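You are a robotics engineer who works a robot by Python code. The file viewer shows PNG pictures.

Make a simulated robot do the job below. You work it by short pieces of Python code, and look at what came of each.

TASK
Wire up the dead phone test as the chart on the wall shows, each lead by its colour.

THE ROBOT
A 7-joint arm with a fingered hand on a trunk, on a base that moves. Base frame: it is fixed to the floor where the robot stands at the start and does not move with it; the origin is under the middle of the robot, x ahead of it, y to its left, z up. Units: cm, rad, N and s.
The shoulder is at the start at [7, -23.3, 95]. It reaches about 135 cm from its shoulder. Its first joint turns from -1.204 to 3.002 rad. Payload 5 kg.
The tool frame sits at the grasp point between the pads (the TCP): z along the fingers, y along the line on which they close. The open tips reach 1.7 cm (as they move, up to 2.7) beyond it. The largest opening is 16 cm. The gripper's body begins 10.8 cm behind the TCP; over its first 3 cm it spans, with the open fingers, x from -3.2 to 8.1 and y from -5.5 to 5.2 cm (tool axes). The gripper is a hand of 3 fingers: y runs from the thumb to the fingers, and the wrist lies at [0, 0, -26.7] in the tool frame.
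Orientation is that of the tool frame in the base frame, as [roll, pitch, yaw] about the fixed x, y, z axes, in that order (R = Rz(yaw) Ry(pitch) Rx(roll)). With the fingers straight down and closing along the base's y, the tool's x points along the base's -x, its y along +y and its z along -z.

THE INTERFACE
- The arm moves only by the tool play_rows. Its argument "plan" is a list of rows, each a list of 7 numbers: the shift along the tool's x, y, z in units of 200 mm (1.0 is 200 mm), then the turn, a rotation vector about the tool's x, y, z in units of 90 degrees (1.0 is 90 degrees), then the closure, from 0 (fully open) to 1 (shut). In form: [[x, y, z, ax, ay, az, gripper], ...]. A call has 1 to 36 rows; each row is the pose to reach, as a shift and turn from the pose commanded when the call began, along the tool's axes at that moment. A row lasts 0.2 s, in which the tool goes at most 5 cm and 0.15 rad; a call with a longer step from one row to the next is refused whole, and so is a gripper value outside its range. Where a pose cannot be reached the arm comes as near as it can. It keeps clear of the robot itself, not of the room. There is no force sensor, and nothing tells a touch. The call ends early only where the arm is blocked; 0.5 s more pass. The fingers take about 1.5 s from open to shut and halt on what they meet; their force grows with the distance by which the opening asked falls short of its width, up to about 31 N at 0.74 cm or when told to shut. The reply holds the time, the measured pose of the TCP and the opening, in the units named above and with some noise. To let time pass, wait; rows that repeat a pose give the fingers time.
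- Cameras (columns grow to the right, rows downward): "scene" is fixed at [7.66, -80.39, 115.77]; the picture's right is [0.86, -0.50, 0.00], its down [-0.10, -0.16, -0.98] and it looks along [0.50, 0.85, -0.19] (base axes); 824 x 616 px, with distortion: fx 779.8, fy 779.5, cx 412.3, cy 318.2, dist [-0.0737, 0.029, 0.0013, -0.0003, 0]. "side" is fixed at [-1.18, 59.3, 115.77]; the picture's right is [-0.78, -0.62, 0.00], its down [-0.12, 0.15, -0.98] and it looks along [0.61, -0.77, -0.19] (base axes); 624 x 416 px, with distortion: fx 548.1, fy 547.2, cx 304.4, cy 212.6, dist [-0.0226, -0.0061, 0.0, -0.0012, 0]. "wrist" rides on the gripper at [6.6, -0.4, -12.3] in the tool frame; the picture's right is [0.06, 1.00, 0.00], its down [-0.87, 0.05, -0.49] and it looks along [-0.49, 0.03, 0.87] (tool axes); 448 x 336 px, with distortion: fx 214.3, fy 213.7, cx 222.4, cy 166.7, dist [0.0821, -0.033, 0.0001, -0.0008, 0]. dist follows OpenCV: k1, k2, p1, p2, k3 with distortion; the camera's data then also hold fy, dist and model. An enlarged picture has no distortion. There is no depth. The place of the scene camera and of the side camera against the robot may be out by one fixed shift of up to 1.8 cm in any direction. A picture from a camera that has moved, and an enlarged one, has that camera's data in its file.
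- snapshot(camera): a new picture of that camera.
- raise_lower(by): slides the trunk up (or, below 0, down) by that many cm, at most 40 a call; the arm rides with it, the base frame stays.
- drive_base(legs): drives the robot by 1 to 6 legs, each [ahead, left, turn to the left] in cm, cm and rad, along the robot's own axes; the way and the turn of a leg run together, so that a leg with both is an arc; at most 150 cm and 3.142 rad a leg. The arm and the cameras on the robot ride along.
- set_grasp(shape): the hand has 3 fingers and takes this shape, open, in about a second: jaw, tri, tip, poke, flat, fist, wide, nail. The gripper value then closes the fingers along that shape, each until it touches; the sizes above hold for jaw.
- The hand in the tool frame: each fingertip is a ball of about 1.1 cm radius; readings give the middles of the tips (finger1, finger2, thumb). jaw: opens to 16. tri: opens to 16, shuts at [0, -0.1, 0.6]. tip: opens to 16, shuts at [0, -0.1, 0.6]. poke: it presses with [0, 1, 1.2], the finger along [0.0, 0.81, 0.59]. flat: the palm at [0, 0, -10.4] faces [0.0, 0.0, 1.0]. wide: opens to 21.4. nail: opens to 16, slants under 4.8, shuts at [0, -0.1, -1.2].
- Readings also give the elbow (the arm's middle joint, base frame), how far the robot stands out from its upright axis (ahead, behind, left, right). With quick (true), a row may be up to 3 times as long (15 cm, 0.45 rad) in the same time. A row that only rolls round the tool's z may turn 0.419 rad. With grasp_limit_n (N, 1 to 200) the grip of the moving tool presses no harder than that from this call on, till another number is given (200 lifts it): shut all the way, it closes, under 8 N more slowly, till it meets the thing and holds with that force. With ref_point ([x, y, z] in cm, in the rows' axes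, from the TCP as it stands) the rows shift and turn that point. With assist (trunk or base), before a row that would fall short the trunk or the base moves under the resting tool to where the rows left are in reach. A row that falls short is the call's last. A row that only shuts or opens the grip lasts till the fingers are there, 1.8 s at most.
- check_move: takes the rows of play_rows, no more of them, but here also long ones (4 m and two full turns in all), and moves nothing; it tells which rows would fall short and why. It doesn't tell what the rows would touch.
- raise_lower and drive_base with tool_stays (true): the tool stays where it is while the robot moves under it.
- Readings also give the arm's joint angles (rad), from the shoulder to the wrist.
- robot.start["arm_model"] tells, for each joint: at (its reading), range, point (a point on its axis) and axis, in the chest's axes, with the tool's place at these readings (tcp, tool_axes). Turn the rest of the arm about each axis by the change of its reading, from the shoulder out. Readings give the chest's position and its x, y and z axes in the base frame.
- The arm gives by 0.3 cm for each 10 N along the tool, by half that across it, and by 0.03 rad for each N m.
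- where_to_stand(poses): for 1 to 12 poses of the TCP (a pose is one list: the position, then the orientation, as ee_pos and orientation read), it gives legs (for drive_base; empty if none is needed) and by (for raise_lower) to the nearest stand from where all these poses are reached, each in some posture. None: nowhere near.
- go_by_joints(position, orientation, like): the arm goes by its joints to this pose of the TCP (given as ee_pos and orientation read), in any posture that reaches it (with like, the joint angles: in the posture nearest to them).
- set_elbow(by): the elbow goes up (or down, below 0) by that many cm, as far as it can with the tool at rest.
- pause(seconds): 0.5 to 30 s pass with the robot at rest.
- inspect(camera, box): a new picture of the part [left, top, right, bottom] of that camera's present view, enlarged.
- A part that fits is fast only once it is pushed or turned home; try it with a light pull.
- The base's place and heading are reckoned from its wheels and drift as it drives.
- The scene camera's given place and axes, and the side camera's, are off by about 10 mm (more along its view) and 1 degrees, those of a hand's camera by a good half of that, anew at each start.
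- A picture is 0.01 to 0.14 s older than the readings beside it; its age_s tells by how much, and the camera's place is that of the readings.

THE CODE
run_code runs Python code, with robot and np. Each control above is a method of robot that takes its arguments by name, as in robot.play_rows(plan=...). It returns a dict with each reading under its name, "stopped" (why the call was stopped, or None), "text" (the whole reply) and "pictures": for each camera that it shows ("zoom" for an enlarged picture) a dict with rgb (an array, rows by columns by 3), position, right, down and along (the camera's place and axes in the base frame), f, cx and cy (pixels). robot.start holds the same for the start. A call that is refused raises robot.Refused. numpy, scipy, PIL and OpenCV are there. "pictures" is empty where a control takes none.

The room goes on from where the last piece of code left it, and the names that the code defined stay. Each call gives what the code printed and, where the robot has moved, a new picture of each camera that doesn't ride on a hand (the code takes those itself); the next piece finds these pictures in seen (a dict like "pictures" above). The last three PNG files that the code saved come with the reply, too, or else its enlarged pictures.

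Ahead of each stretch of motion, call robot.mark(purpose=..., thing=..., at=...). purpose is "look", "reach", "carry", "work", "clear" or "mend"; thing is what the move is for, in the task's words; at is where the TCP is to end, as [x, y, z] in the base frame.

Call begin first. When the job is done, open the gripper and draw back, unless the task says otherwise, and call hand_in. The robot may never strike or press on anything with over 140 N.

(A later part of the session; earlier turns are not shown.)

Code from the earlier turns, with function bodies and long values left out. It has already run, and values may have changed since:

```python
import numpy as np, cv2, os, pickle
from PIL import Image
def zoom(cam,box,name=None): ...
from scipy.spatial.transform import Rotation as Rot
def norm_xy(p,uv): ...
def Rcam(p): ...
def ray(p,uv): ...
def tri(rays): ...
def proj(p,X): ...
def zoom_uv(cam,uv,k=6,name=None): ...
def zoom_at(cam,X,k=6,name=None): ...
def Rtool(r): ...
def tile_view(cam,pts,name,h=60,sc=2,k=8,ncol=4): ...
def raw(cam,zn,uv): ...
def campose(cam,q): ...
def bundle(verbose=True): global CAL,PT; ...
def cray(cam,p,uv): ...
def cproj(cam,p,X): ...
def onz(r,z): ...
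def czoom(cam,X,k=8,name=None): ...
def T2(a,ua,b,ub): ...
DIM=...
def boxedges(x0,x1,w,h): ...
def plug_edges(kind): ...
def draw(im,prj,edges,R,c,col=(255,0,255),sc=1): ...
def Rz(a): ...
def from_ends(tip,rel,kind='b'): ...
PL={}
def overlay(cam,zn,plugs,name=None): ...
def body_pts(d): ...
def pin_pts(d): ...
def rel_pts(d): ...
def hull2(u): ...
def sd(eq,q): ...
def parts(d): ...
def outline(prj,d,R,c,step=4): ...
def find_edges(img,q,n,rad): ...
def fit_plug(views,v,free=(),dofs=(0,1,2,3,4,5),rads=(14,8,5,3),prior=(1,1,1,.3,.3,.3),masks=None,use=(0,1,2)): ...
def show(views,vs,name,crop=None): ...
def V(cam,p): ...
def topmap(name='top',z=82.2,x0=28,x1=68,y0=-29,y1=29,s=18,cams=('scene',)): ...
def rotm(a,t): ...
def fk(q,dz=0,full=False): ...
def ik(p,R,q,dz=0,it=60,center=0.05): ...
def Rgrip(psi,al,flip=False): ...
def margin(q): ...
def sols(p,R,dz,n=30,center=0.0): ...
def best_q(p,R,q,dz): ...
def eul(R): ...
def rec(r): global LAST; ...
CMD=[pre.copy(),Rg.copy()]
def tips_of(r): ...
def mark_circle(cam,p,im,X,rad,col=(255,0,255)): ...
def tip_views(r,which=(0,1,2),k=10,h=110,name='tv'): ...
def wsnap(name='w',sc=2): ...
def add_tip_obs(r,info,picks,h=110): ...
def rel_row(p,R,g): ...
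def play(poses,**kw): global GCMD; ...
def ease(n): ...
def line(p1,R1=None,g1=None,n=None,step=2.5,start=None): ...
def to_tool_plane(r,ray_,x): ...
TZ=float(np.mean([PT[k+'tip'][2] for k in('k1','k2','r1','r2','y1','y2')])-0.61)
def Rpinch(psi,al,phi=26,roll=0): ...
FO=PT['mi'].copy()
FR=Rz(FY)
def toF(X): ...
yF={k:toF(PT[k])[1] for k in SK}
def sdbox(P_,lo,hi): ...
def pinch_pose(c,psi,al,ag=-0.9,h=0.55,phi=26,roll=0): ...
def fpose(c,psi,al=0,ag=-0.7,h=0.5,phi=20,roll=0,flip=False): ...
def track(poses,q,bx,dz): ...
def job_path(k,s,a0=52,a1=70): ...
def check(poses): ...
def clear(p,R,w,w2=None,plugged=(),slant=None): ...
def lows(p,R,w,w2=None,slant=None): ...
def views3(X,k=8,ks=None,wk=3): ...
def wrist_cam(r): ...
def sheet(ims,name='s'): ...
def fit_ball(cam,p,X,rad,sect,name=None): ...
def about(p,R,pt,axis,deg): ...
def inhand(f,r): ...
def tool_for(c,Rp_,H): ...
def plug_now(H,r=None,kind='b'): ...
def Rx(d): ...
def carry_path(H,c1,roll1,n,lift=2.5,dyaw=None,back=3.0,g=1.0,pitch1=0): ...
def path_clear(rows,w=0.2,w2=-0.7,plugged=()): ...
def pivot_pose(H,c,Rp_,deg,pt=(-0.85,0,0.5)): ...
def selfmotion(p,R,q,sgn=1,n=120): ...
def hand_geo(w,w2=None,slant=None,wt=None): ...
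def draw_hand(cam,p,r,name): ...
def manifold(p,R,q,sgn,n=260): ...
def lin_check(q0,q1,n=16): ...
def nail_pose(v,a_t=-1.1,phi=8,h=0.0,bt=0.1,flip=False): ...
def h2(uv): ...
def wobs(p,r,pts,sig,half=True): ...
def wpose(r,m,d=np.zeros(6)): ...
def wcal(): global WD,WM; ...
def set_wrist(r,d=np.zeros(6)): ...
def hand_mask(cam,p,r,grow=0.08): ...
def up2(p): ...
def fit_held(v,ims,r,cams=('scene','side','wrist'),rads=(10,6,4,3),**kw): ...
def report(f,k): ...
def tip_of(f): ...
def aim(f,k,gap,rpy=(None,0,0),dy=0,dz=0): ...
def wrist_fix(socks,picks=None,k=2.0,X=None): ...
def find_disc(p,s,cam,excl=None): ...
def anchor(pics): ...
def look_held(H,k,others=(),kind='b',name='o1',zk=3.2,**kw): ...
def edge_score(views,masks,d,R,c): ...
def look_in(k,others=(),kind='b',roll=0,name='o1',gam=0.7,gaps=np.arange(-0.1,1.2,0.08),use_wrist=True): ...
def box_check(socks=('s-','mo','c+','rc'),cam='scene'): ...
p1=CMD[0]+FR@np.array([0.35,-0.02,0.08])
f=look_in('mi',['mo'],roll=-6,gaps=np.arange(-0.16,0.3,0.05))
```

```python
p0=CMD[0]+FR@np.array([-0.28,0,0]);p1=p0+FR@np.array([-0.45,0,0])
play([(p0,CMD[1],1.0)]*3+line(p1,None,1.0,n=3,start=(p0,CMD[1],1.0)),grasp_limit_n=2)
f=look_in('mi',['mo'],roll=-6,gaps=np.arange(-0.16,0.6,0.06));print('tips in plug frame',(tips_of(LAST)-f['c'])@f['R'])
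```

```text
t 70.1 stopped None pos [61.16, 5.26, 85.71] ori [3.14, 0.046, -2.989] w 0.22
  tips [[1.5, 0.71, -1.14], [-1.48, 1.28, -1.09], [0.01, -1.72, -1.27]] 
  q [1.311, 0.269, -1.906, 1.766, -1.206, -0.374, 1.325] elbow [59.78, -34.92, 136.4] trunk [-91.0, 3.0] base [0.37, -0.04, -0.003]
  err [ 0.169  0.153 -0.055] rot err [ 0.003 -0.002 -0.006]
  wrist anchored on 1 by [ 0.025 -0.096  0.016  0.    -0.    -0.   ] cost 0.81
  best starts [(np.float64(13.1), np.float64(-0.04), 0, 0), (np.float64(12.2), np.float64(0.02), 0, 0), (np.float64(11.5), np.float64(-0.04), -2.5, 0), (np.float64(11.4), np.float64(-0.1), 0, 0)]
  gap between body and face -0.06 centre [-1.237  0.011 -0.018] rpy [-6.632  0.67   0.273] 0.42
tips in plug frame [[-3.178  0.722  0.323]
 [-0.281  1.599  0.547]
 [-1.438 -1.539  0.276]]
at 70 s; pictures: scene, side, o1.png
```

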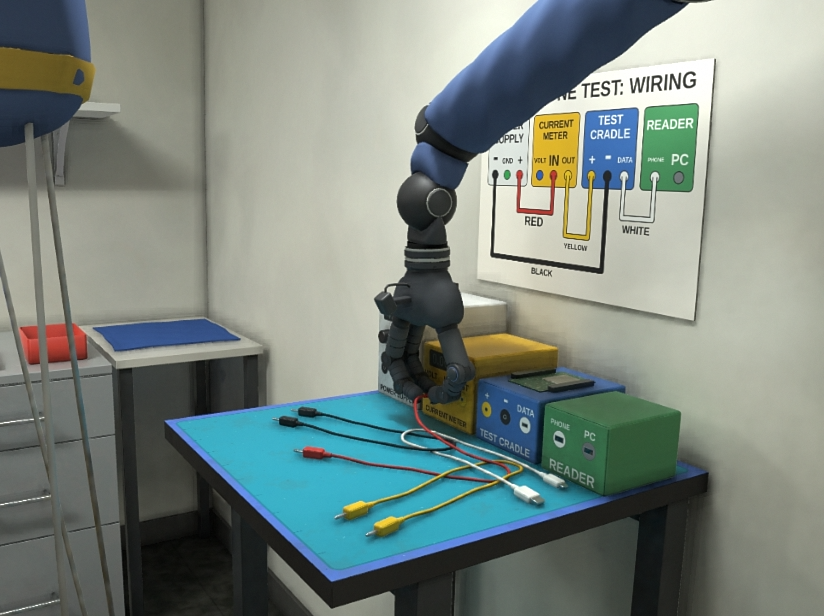

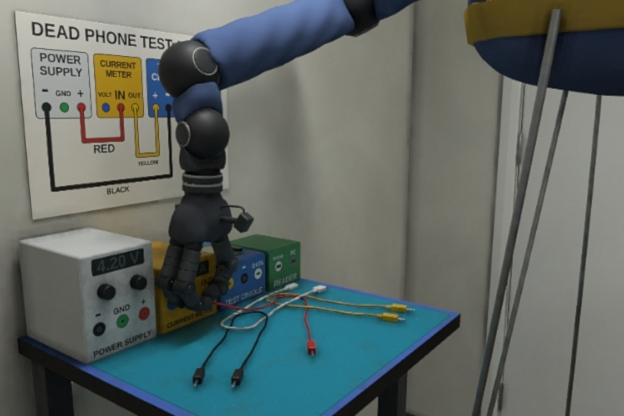

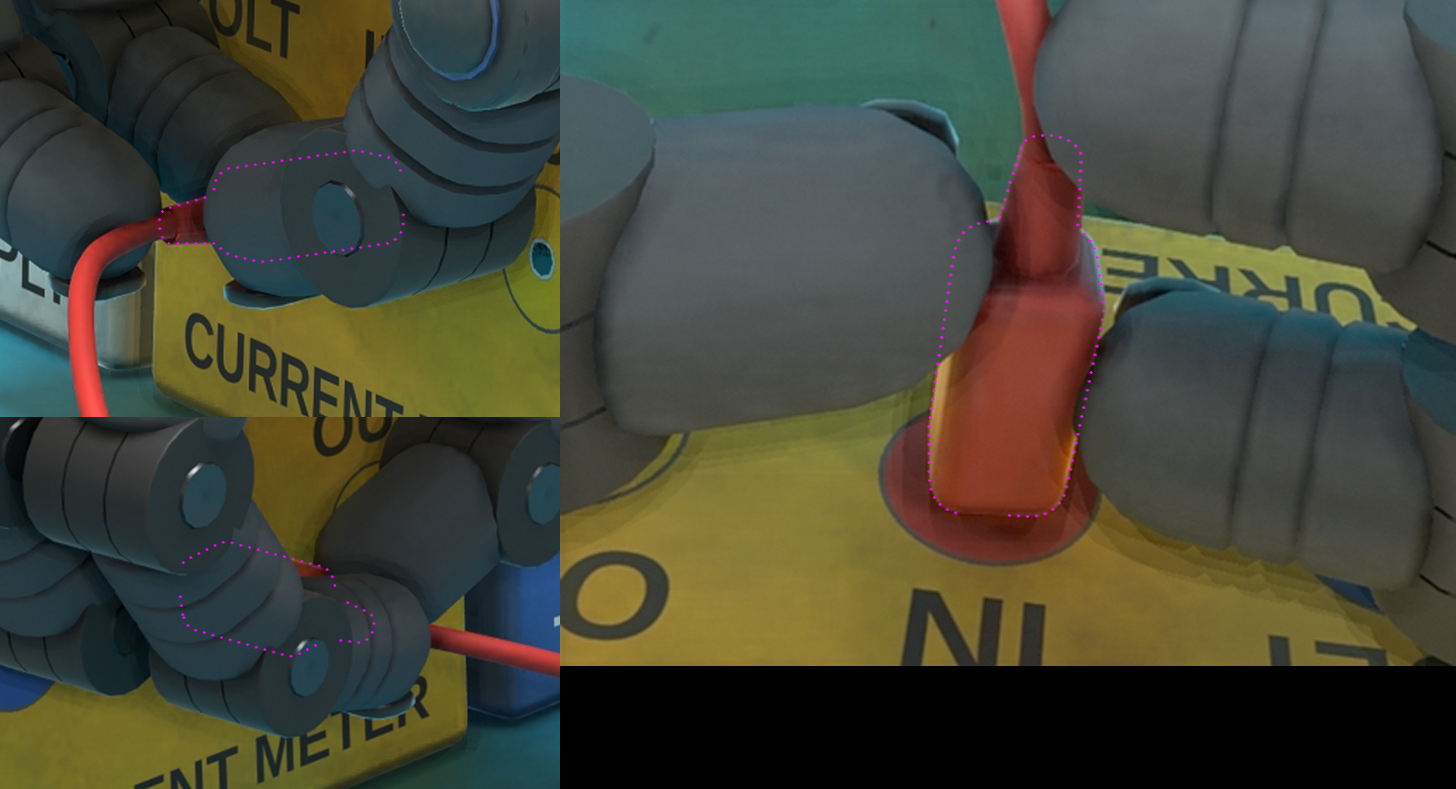

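```python
def grip_H(skew=7,a_t=-1.15,h=0.5,bt=0.1,W=1.22,flip=False):
    v=dict(c=np.array([0,0,TZ+0.61]),yaw=0.0,kind='b');p,R=nail_pose(v,a_t,skew,h-0.59+0.0,bt,flip)
    return R.T@(v['c']-p),R.T
def ins_clear(k,H,dep,roll,pitch=0,yaw=0,plugged=(),w=(0.2,0.5)):
    Rp_=FR@Rot.from_euler('xyz',np.radians([roll,pitch,yaw])).as_matrix();c=PT[k]+FR@np.array([0.05,0,0])+Rp_[:,0]*(dep-2.69)
    return clear(*tool_for(c,Rp_,H),w[0],w[1],plugged)
for skew in(3,8):
    Hn=grip_H(skew);print('skew',skew,(np.array([[1.5,.9,-1.15],[-1.5,1.35,-1.15],[0,-1.55,-1.3]])-Hn[0])@Hn[1])
    for roll in(0,10,16,20,24,28):
        for dep in(0.9,1.39): print('  ',roll,dep,ins_clear('s+',Hn,dep,roll,plugged=('mi',)))
```

```text
skew 3 [[-2.774  0.718  0.5  ]
 [ 0.198  1.325  0.5  ]
 [-1.148 -1.65   0.65 ]]
   0 0.9 {'supply': (-0.03, 'palm'), 'meter': (1.16, 'tdrum'), 'knob1': (-0.67, 'f2p')}
   0 1.39 {'supply': (-0.34, 'palm'), 'meter': (0.67, 'tdrum'), 'knob1': (-1.16, 'f2p')}
   10 0.9 {'supply': (-0.15, 'palm'), 'meter': (1.16, 'tdrum'), 'knob1': (-0.73, 'f2drum'), 'knob2': (1.31, 'f2m')}
   10 1.39 {'supply': (-0.48, 'palm'), 'meter': (0.67, 'tdrum'), 'knob1': (-1.12, 'f2p'), 'knob2': (1.27, 'f2m')}
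   16 0.9 {'supply': (0.07, 'palm'), 'meter': (1.16, 'tdrum'), 'knob1': (-0.42, 'f2drum'), 'knob2': (0.8, 'f2m'), 'plug mi': (1.15, 'tp')}
   16 1.39 {'supply': (-0.22, 'palm'), 'meter': (0.67, 'tdrum'), 'knob1': (-0.42, 'f2drum'), 'knob2': (0.74, 'f2m'), 'plug mi': (1.15, 'tp')}
   20 0.9 {'supply': (0.3, 'f2drum'), 'meter': (1.16, 'tdrum'), 'knob1': (0.13, 'f2drum'), 'knob2': (0.45, 'f2m'), 'plug mi': (0.64, 'tp')}
   20 1.39 {'supply': (-0.19, 'f2drum'), 'meter': (0.67, 'tdrum'), 'knob1': (0.13, 'f2drum'), 'knob2': (0.37, 'f2m'), 'plug mi': (0.63, 'tp')}
   24 0.9 {'supply': (0.3, 'f2drum'), 'meter': (1.16, 'tdrum'), 'knob1': (0.68, 'f2drum'), 'knob2': (0.1, 'f2m'), 'plug mi': (0.15, 'tp')}
   24 1.39 {'supply': (-0.19, 'f2drum'), 'meter': (0.67, 'tdrum'), 'knob1': (0.62, 'f2m'), 'knob2': (0.01, 'f2m'), 'plug mi': (0.15, 'tp')}
   28 0.9 {'supply': (0.3, 'f2drum'), 'meter': (1.0, 'palm'), 'knob1': (1.11, 'f2m'), 'knob2': (-0.22, 'f2m'), 'plug mi': (-0.28, 'tp')}
   28 1.39 {'supply': (-0.19, 'f2drum'), 'meter': (0.67, 'tdrum'), 'knob1': (1.05, 'f2m'), 'knob2': (-0.35, 'f2m'), 'plug mi': (-0.28, 'tp')}
skew 8 [[-2.971  0.568  0.5  ]
 [-0.063  1.431  0.5  ]
 [-1.144 -1.65   0.65 ]]
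   0 0.9 {'supply': (0.08, 'palm'), 'meter': (0.67, 'tdrum'), 'knob1': (-0.2, 'f2drum')}
   0 1.39 {'supply': (-0.25, 'palm'), 'meter': (0.18, 'tdrum'), 'knob1': (-0.5, 'f2p')}
   10 0.9 {'supply': (-0.02, 'palm'), 'meter': (0.67, 'tdrum'), 'knob1': (-0.06, 'f2drum')}
   10 1.39 {'supply': (-0.38, 'palm'), 'meter': (0.18, 'tdrum'), 'knob1': (-0.46, 'f2drum'), 'knob2': (1.38, 'f2m')}
   16 0.9 {'supply': (0.11, 'palm'), 'meter': (0.67, 'tdrum'), 'knob1': (-0.06, 'f2drum'), 'knob2': (1.04, 'f2m'), 'plug mi': (1.17, 'tp')}
   16 1.39 {'supply': (-0.21, 'palm'), 'meter': (0.18, 'tdrum'), 'knob1': (-0.46, 'f2drum'), 'knob2': (0.87, 'f2m'), 'plug mi': (1.15, 'tdrum')}
   20 0.9 {'supply': (0.54, 'palm'), 'meter': (0.67, 'tdrum'), 'knob1': (0.06, 'f2drum'), 'knob2': (0.74, 'f2m'), 'plug mi': (0.66, 'tp')}
   20 1.39 {'supply': (0.2, 'f2drum'), 'meter': (0.18, 'tdrum'), 'knob1': (0.04, 'f2drum'), 'knob2': (0.53, 'f2m'), 'plug mi': (0.64, 'tdrum')}
   24 0.9 {'supply': (0.69, 'f2drum'), 'meter': (0.67, 'tdrum'), 'knob1': (0.6, 'f2drum'), 'knob2': (0.45, 'f2m'), 'plug mi': (0.18, 'tp')}
   24 1.39 {'supply': (0.2, 'f2drum'), 'meter': (0.18, 'tdrum'), 'knob1': (0.6, 'f2drum'), 'knob2': (0.19, 'f2m'), 'plug mi': (0.18, 'tp')}
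   28 0.9 {'supply': (0.69, 'f2drum'), 'meter': (0.67, 'tdrum'), 'knob1': (1.16, 'f2drum'), 'knob2': (0.19, 'f2m'), 'plug mi': (-0.24, 'tp')}
   28 1.39 {'supply': (0.2, 'f2drum'), 'meter': (0.18, 'tdrum'), 'knob1': (1.09, 'f2m'), 'knob2': (-0.13, 'f2m'), 'plug mi': (-0.24, 'tp')}
at 70 s; pictures: none, as the robot has not moved
```

```python
def refit(k,name='o1',zk=9,rads=(14,8,5,3),v=None,cams=('scene','side'),**kw):
    v=v or PL[k];ims=[czoom(c,v['c'],zk) for c in cams];views=[V(c,p) for c,p in zip(cams,ims)]
    f=fit_plug(views,v,rads=rads,prior=kw.pop('prior',(1,1,0.15,0.1,0.1,0.3)),**kw)
    print(k,f['c'],'moved',f['c']-PL[k]['c'],'rpy',np.degrees(Rot.from_matrix(f['R']).as_euler('xyz')),round(f['med'],2));show(views,[f],name)
    PL[k]={a:f[a] for a in('c','R','yaw','kind')};refit.ims=ims;return f
refit('r2')
KN=[FO+FR@np.array([-1.2,y,5.13]) for y in(yF['sg']+2.6,yF['sg']-2.6)]
b=czoom('side',(KN[0]+KN[1])/2,8);im=b['rgb'].copy();a_=np.linspace(0,2*np.pi,40)
for c in KN:
    for x,r_ in((0,1.12),(1.22,1.12)):
        for u in cproj('side',b,c+np.c_[0*a_+x,r_*np.cos(a_),r_*np.sin(a_)]@FR.T): cv2.circle(im,tuple(np.round(u).astype(int)),1,(255,0,255),-1)
Image.fromarray(im).save('b.png')
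```

```text
r2 [42.72   1.256 82.664] moved [-0.017  0.033 -0.012] rpy [  3.744   0.074 131.473] 0.45
at 70 s; pictures: o1.png, b.png
```

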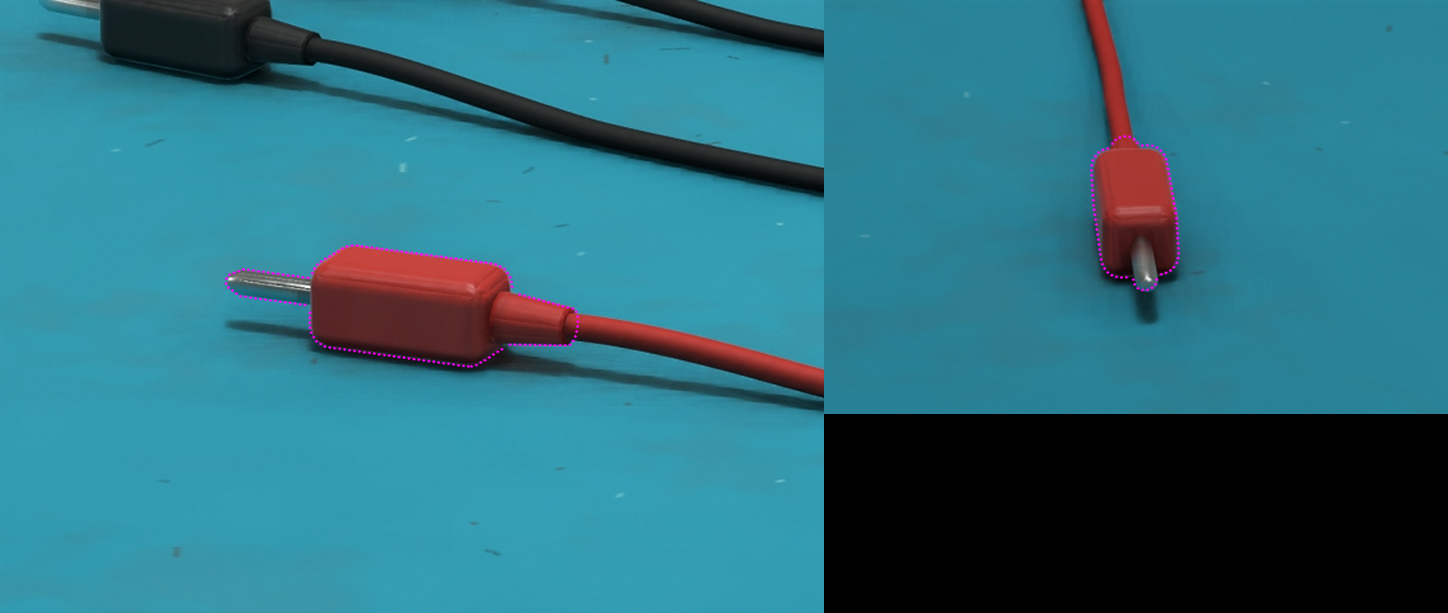

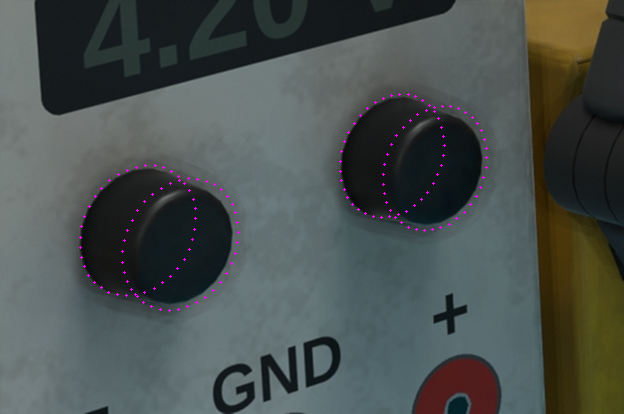

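```python
def yaw_of(R):
    y=np.arctan2(-R[0,1],R[1,1]);return y if y>np.radians(-110) else y+2*np.pi
def blend_R(R0,R1,t,y0=None,y1=None):
    y0=yaw_of(R0) if y0 is None else y0;y1=yaw_of(R1) if y1 is None else y1
    A=Rz(-y0)@R0;B=Rz(-y1)@R1;return Rz(y0+(y1-y0)*t)@Rot.from_rotvec(Rot.from_matrix(B@A.T).as_rotvec()*t).as_matrix()@A
def flow(pts,R1,g,rot=(0.0,1.0),step=2.6,slow=0.5,start=None,y0=None,y1=None,nmin=0):
    """smooth way through control points (B-spline), slow at both ends; turning between the fractions rot of the time"""
    from scipy.interpolate import BSpline
    p0,R0=start if start else (CMD[0],CMD[1]);C=np.array([p0]+list(pts));k=min(3,len(C)-1)
    kn=np.r_[[0]*k,np.linspace(0,1,len(C)-k+1),[1]*k];sp=BSpline(kn,C,k);u=np.linspace(0,1,400);X=sp(u);s=np.r_[0,np.cumsum(np.linalg.norm(np.diff(X,axis=0),axis=1))]
    for n in range(max(3,nmin),37):
        t=np.arange(1,n+1)/n;e=slow*0.35*t+(1-slow*0.35)*(3*t**2-2*t**3);P_=np.c_[[np.interp(e*s[-1],s,X[:,i]) for i in range(3)]].T
        tr=np.clip((t-rot[0])/(rot[1]-rot[0]),0,1);tr=0.6*tr+0.4*(3*tr**2-2*tr**3);Rs=[blend_R(R0,R1,x,y0,y1) for x in tr]
        dp=np.linalg.norm(np.diff(np.vstack([p0,P_]),axis=0),axis=1).max();dr=max(np.linalg.norm(Rot.from_matrix(a@b.T).as_rotvec()) for a,b in zip([R0]+Rs,Rs))
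        if dp<=step and dr<=0.145: break
    assert dp<=5 and dr<=0.149,(dp,dr)
    return [(p,R,g) for p,R in zip(P_,Rs)]
def reach_ok(rows):
    t=robot.check_move(plan=[rel_row(*w) for w in rows])['text']
    if 'every row is in reach' not in t: print(t)
    return 'every row is in reach' in t
GO=1-2.0/16
robot.mark(purpose='clear',thing='red lead, first plug',at=[float(v) for v in CMD[0]+[-0.3,0,2]])
play([(CMD[0],CMD[1],GO)],grasp_limit_n=5)
r2=PL['r2'];pg,Rg_=nail_pose(r2,a_t=-1.05,phi=7,h=-0.05)
rows=flow([CMD[0]+[-0.3,0,2.2],CMD[0]+[-2.5,0,5],pg+[2,0,6],pg+[0,0,3],pg],Rg_,GO,rot=(0.15,0.85));print(len(rows),path_clear(rows,2.0,2.0,('mi',)))
robot.mark(purpose='reach',thing='red lead, second plug',at=[float(v) for v in pg])
if reach_ok(rows):
    play(rows);print('tips in plug frame',(tips_of(LAST)-r2['c'])@Rz(r2['yaw']))
    vv=views3(r2['c']+[0,0,0.6],9,wk=3.2);sheet(vv)
```

```text
t 71.1 stopped None pos [61.1, 5.42, 85.72] ori [3.14, 0.046, -2.987] w 1.82
  tips [[1.39, 2.06, -1.09], [-1.53, 2.01, -1.04], [-0.01, -2.24, -1.31]] 
  q [1.309, 0.269, -1.906, 1.768, -1.208, -0.375, 1.325] elbow [59.78, -34.92, 136.4] trunk [-91.0, 3.0] base [0.36, -0.04, -0.003]
  err [ 0.109  0.313 -0.045] rot err [ 0.003 -0.002 -0.004]
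27 ({'supply': (1.21, 'f2drum'), 'meter': (0.73, 'f2drum'), 'cradle': (0.99, 'tdrum'), 'knob2': (0.59, 'f2drum'), 'plug mi': (0.35, 'td'), 'table': (-0.09, 'f1nail')}, np.float64(1.2548437084164863), np.float64(0.14335145164301397))
t 76.9 stopped None pos [43.5, 0.52, 82.02] ori [3.141, 0.002, -0.726] w 1.83
  tips [[1.39, 2.06, -1.09], [-1.53, 2.01, -1.04], [-0.01, -2.24, -1.31]] 
  q [1.375, 0.22, -2.22, 2.053, -1.019, -0.48, -0.654] elbow [60.73, -32.49, 139.03] trunk [-91.0, 3.0] base [0.36, -0.04, -0.003]
  err [-0.121  0.115 -0.049] rot err [ 0.001  0.002 -0.001]
tips in plug frame [[-2.698  1.78   0.445]
 [ 0.206  2.082  0.4  ]
 [-0.79  -2.32   0.665]]
at 77 s; pictures: scene, side, s.png
```

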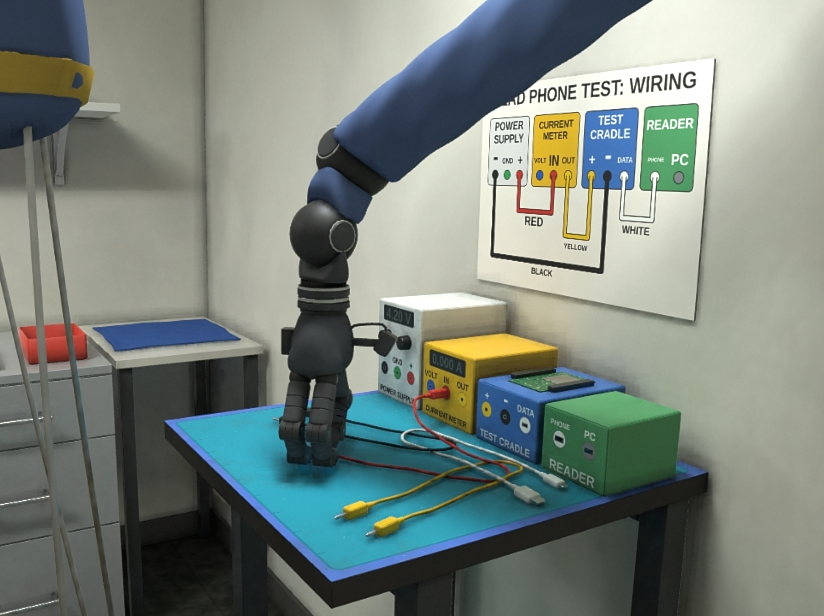

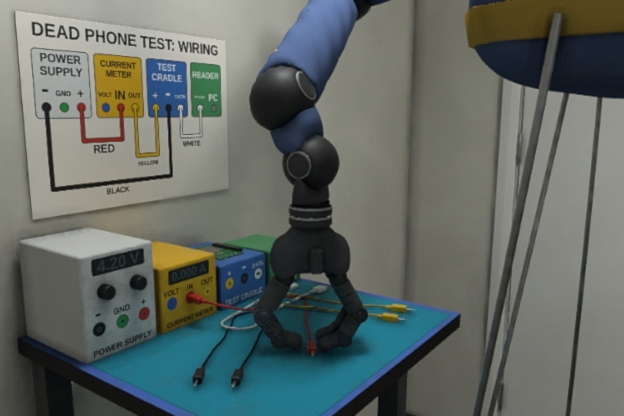

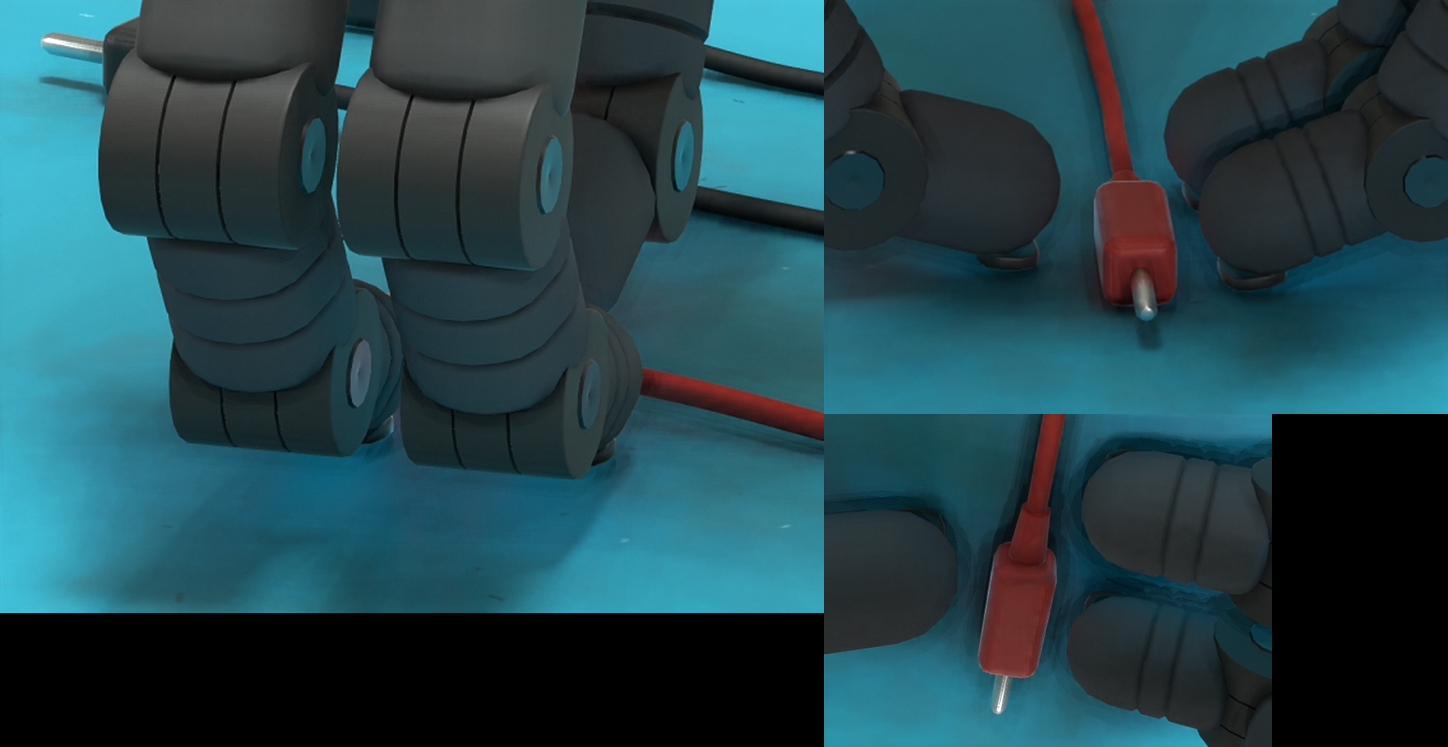

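```python
def grasp_check(k,name='o1',zk=3.2):
    """pose of the lying plug as the wrist camera sees it -> where the shut tips would meet it"""
    set_wrist(LAST);v=PL[k];wz=up2(czoom('wrist',v['c'],zk));m=hand_mask('wrist',wz,LAST)
    f=fit_plug([V('wrist',wz)],v,dofs=(0,1,5),rads=(20,10,5,3),masks=[m]);show([V('wrist',wz)],[f],name)
    print('  seen from wrist: shift',(f['c']-v['c'])@Rz(v['yaw']),'dyaw %.1f'%np.degrees(f['yaw']-v['yaw']),'med %.2f'%f['med'])
    W=DIM[v['kind']]['W'];Tc=np.array([[1.5,W/2+0.9,-1.15],[-1.5,W/2+0.9,-1.15],[0,-W/2-1.0,-1.3]])@Rtool(LAST).T+np.array(LAST['ee_pos'])
    Tf=(Tc-f['c'])@Rz(f['yaw']);print('  shut tips in plug frame',Tf.round(2).tolist(),'open',((tips_of(LAST)-f['c'])@Rz(f['yaw'])).round(2).tolist());return f,Tf
f,Tf=grasp_check('r2')
```

```text
seen from wrist: shift [0.049 0.065 0.004] dyaw 0.4 med 0.49
  shut tips in plug frame [[-2.78, 1.18, 0.5], [0.2, 1.52, 0.51], [-0.94, -1.75, 0.65]] open [[-2.74, 1.74, 0.44], [0.17, 2.02, 0.4], [-0.86, -2.38, 0.66]]
at 77 s; pictures: o1.png
```

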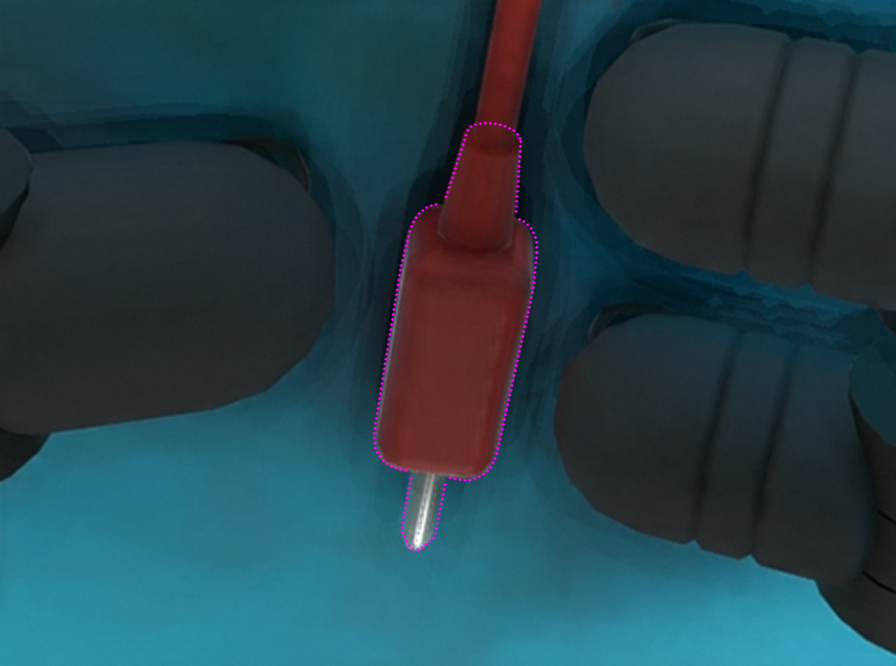

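```python
p=CMD[0]+Rz(r2['yaw'])@np.array([-0.2,0.08,-0.03]);R=CMD[1].copy()
play([(p,R,GO),(p,R,1.0)],grasp_limit_n=6)
robot.mark(purpose='carry',thing='red lead, second plug to the supply + socket',at=[float(v) for v in PT['s+']+[-4.5,0,-0.5]])
play(line(p+[0,0,2.0],R,1.0,n=3))
def look_free(H0,kind='b',name='o1',cams=('scene','side','wrist'),**kw):
    set_wrist(LAST);v=plug_now(H0,kind=kind)
    ims=[czoom(c,v['c'],10) if c!='wrist' else up2(czoom('wrist',v['c'],3.2)) for c in cams]
    kw.setdefault('rads',(22,14,8,5,3));kw.setdefault('prior',(0.5,0.5,0.15,0.2,0.08,0.3))
    f,views=fit_held(v,ims,LAST,cams=cams,**kw);Hn=inhand(f,LAST)
    print('  plug rpy',np.degrees(Rot.from_matrix(f['R']).as_euler('xyz')),'skew %.1f'%np.degrees(np.arctan2(-Hn[1][1,0],-Hn[1][0,0])),'med %.2f'%f['med']);print('  tips in plug frame',((tips_of(LAST)-f['c'])@f['R']).round(2).tolist())
    show(views[-2:],[f],name);look_free.ims=ims;return f,Hn
f,H=look_free(grip_H(4,-1.15))
```

```text
t 78.2 stopped None pos [43.86, 0.32, 82.01] ori [3.141, 0.002, -0.726] w 0.49
  tips [[1.52, 0.8, -1.15], [-1.47, 1.45, -1.19], [0.03, -1.86, -1.26]] 
  q [1.375, 0.223, -2.22, 2.054, -1.018, -0.48, -0.66] elbow [60.95, -32.84, 138.92] trunk [-91.0, 3.0] base [0.36, -0.04, -0.003]
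  err [ 0.167  0.118 -0.029] rot err [ 0.001  0.002 -0.001]
t 79.2 stopped None pos [43.65, 0.3, 83.98] ori [-3.141, 0.002, -0.726] w 0.31
  tips [[1.52, 0.75, -1.08], [-1.47, 1.45, -1.19], [0.01, -1.57, -1.38]] 
  q [1.401, 0.227, -2.204, 2.087, -1.042, -0.466, -0.63] elbow [61.2, -32.72, 140.16] trunk [-91.0, 3.0] base [0.36, -0.04, -0.003]
  err [-0.043  0.098 -0.059] rot err [ 0.002  0.001 -0.001]
  plug rpy [ -5.183  -2.451 138.172] skew 0.2 med 0.43
  tips in plug frame [[-2.9, 0.81, 0.53], [0.09, 1.52, 0.58], [-1.37, -1.51, 0.56]]
at 79 s; pictures: scene, side, o1.png
```

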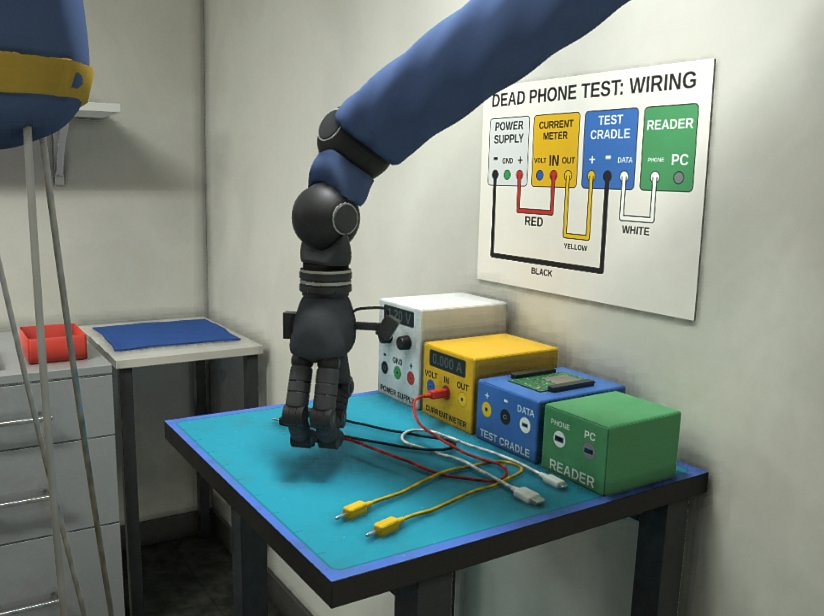

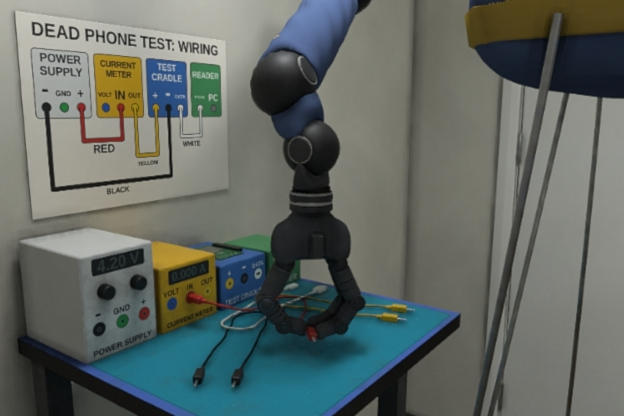

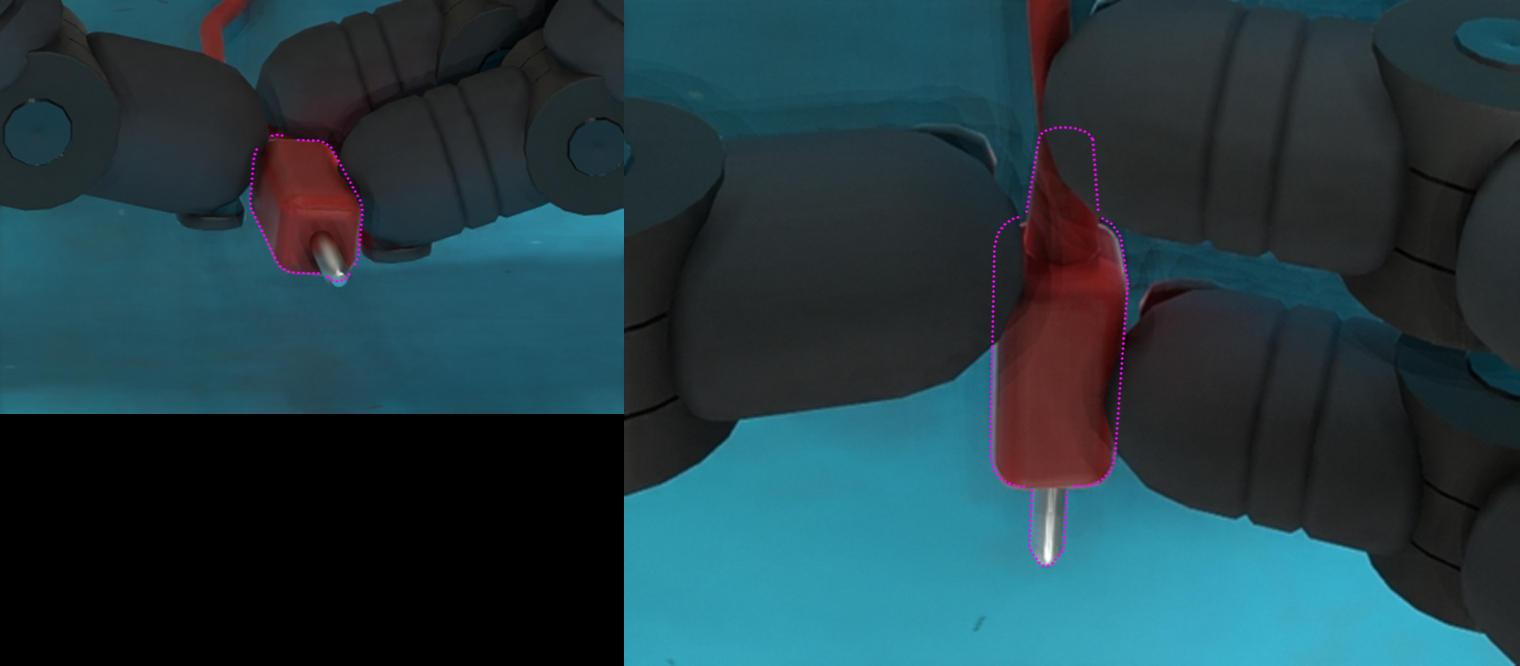

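```python
def pre_pose(H,k,gap,hand_roll,kind='b',yaw=0):
    d=DIM[kind];Lt=d['L']/2+d['pl']
    R0=FR@H[1].T;cur=np.degrees(np.arctan2((FR.T@R0)[2,1],np.hypot((FR.T@R0)[1,1],(FR.T@R0)[0,1])))
    Rp_=FR@Rz(np.radians(yaw))@Rx(hand_roll-cur);c=PT[k]+FR@np.array([-gap,0,0])-Rp_[:,0]*Lt
    return tool_for(c,Rp_,H)
pp,Rr=pre_pose(H,'s+',0.6,22.5)
print([clear(pp+FR@np.array([d,0,0]),Rr,-0.5,0.6,('mi',)) for d in(0,1.0,2.0)])
rows=flow([CMD[0]+[1.5,1,2.2],np.array([51,8.5,87.5]),pp+FR@np.array([-3.5,-0.5,1.2]),pp+FR@np.array([-1.2,0,0.1]),pp],Rr,1.0,rot=(0,0.9))
print(len(rows),path_clear(rows,-0.5,0.6,('mi',)))
if reach_ok(rows):
    play(rows)
    f=look_held(H,'s+',['sg'],rads=(20,12,7,4,3))
```

```text
[{'supply': (1.26, 'palm'), 'knob1': (0.58, 'f2drum'), 'knob2': (1.12, 'f2drum'), 'plug mi': (0.8, 'tdrum')}, {'supply': (0.51, 'palm'), 'knob1': (0.29, 'f2drum'), 'knob2': (0.57, 'f2m'), 'plug mi': (0.64, 'tdrum')}, {'supply': (-0.38, 'f2p'), 'meter': (0.99, 'tdrum'), 'knob1': (0.25, 'f2m'), 'knob2': (0.36, 'f2m'), 'plug mi': (0.64, 'tdrum')}]
23 ({'plug mi': (0.8, 'tdrum'), 'knob1': (0.58, 'f2drum'), 'knob2': (1.12, 'f2drum'), 'supply': (1.26, 'palm')}, np.float64(1.3523715992690866), np.float64(0.13909188389568025))
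t 84.1 stopped None pos [58.92, 14.39, 85.88] ori [2.747, -0.034, -3.082] w 0.31
  tips [[1.41, 0.71, -1.27], [-1.47, 1.45, -1.19], [0.01, -1.57, -1.38]] 
  q [1.152, 0.372, -1.74, 1.766, -0.937, -0.29, 1.178] elbow [55.8, -40.15, 129.44] trunk [-91.0, 3.0] base [0.36, -0.04, -0.003]
  err [-0.005  0.159 -0.049] rot err [ 0.002 -0.002  0.003]
  wrist anchored on 1 by [-0.024 -0.11  -0.074  0.     0.    -0.   ] cost 1.45
tip rel socket [-0.564  0.126 -0.252] rpy [18.045  2.179  0.942] med 0.92041543551926 187
  moved from prediction [ 0.065  0.028 -0.03 ] [0.595 2.418 0.013]
at 85 s; pictures: scene, side, o1.png
```

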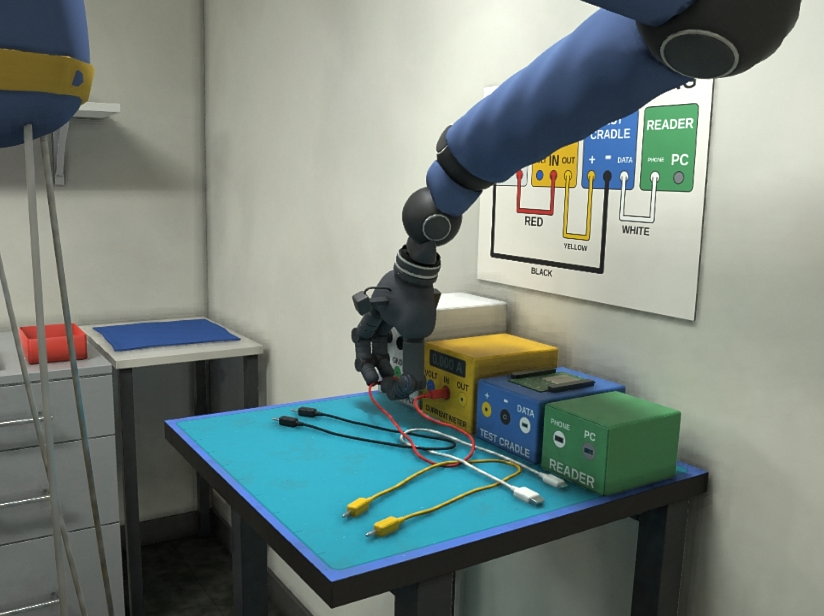

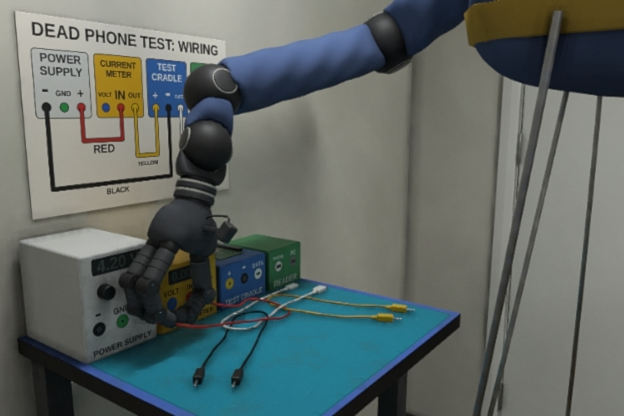

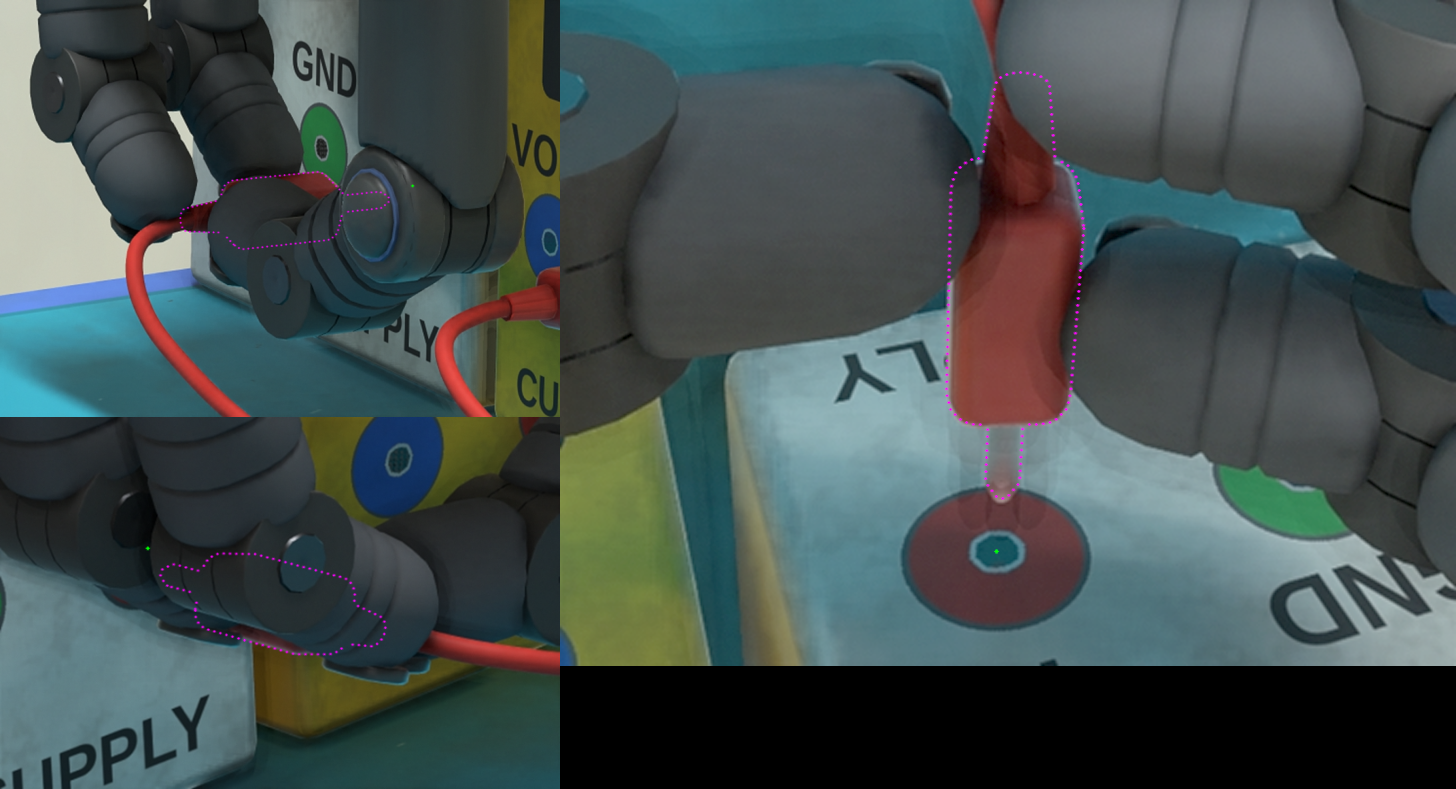

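```python
a,b,wz=look_held.pics
def crop_overlay(cam,p,f,h=(150,110),sc=2,gam=0.7):
    im=np.clip(255*(p['rgb']/255.)**gam,0,255).astype(np.uint8);u0=np.round(cproj(cam,p,f['c'])[0]).astype(int)-h
    im=np.pad(im,((300,300),(300,300),(0,0)))[u0[1]+300:u0[1]+300+2*h[1],u0[0]+300:u0[0]+300+2*h[0]];im=cv2.resize(im,None,fx=sc,fy=sc,interpolation=cv2.INTER_CUBIC)
    for q,n in outline(lambda X:cproj(cam,p,X),DIM[f['kind']],f['R'],f['c'],6):
        for u in q: cv2.circle(im,tuple(np.round(((u-u0+0.5)*sc-0.5)*16).astype(int)),16,(255,0,255),-1,cv2.LINE_AA,4)
    return im
Image.fromarray(np.hstack([crop_overlay('scene',a,f,(190,130)),crop_overlay('side',b,f,(190,130))])).save('o2.png')
a2=czoom('scene',CMD[0]+[1,2,4],6);b2=czoom('side',CMD[0]+[1,2,4],5.5)
sheet([np.clip(255*(draw_hand('scene',a2,LAST,'')/255.)**0.7,0,255).astype(np.uint8),np.clip(255*(draw_hand('side',b2,LAST,'')/255.)**0.7,0,255).astype(np.uint8),np.zeros((1,1,3),np.uint8)])
```

```text
at 85 s; pictures: o2.png, s.png
```

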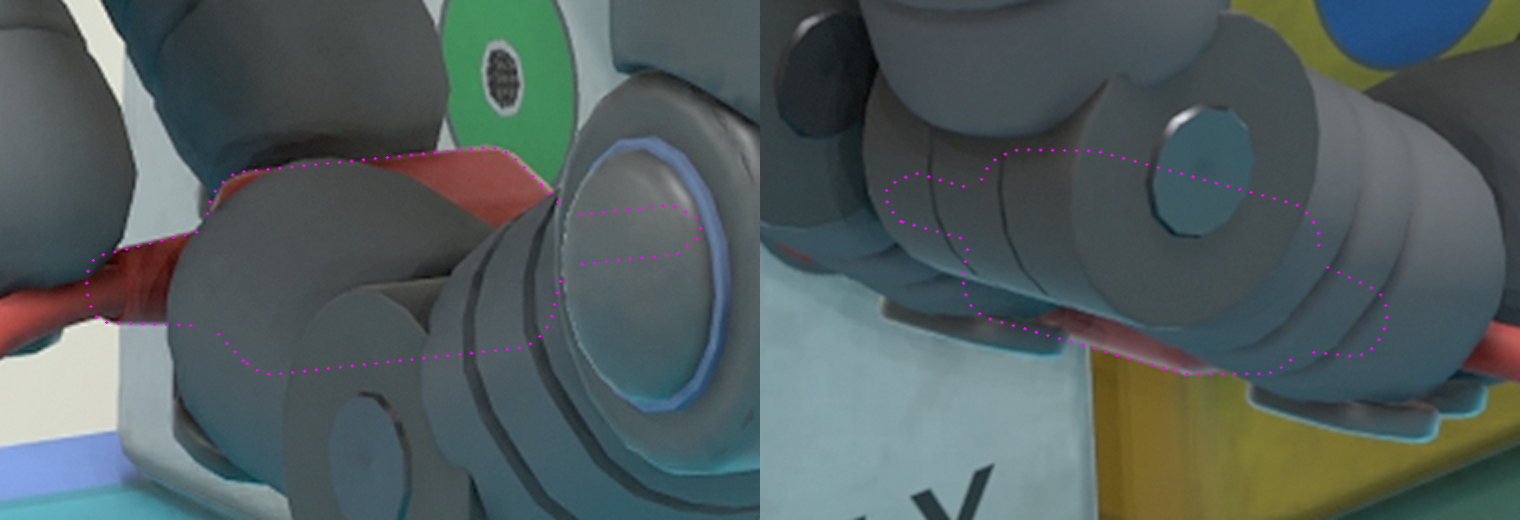

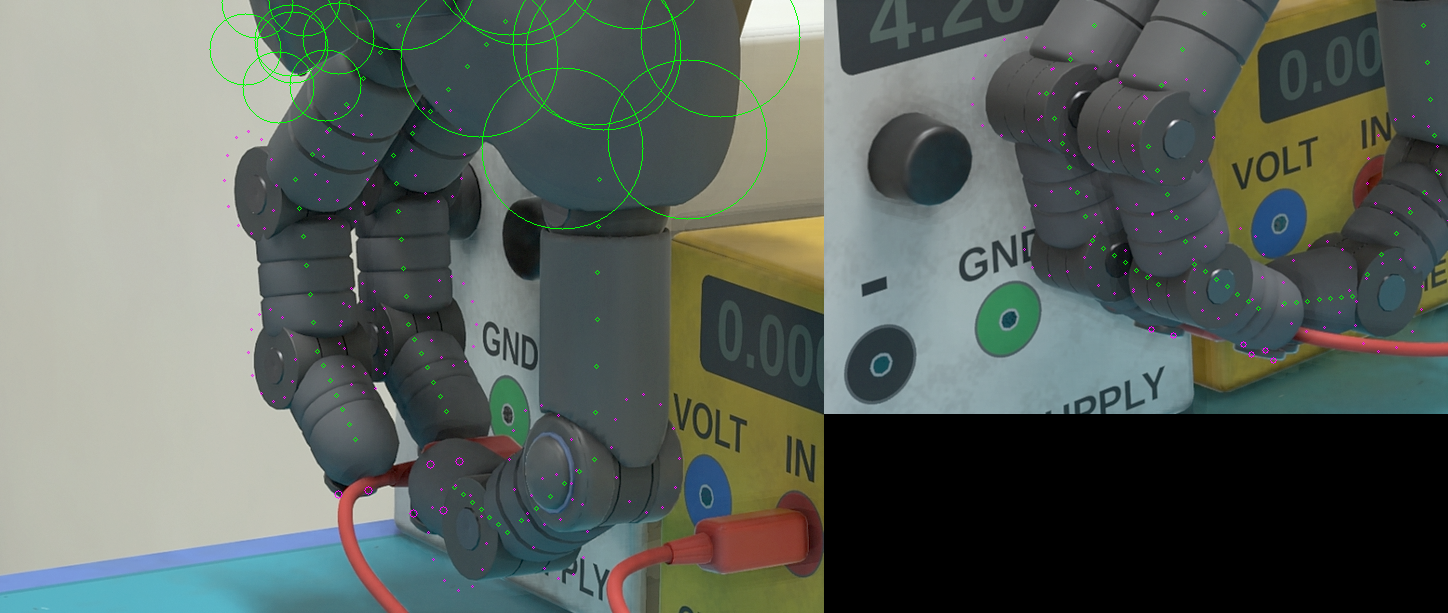

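```python
def to_tool(X): return Rtool(LAST).T@(X-np.array(LAST['ee_pos'])-look_held.d[:3])
for n,ua,ub in(('f1 PIP',(257,192),(352,138)),('f1 DIP',(274,368),(396,286)),('t DIP',(468,528),(567,290))):
    X,e=tri([cray('scene',a2,ua),cray('side',b2,ub)]);print(n,to_tool(X),e,'rel s+',(X-PT['s+'])@FR)
print('t PIP',to_tool_plane(LAST,cray('scene',a2,(548,470)),1.6))
G,lab=hand_geo(2*(0.71-1.1),2*(1.45-1.1),wt=2*(1.57-1.2))
for l in('f1m','f2m','tm'): print(l,G[[i for i,x in enumerate(lab) if x==l][0]],G[[i for i,x in enumerate(lab) if x==l][-1]])
```

```text
f1 PIP [ 2.627  5.828 -5.116] [0.016504856220837933, 0.016504856220844043] rel s+ [-7.205  3.775  6.331]
f1 DIP [ 2.571  3.279 -1.747] [0.021058081167441737, 0.021058081167446403] rel s+ [-7.263  2.716  2.242]
t DIP [ 1.227 -3.919 -2.061] [0.02083122259965528, 0.020831222599644632] rel s+ [-5.851 -4.019 -0.28 ]
t PIP [ 1.6   -6.558 -5.492]
f1m [ 1.5    3.153 -2.089  1.11 ] [ 1.5    5.919 -5.25   1.11 ]
f2m [-1.5    3.893 -2.089  1.11 ] [-1.5    6.393 -5.465  1.11 ]
tm [ 0.    -3.934 -1.667  1.23 ] [ 0.    -6.072 -5.282  1.23 ]
at 85 s; pictures: none, as the robot has not moved
```

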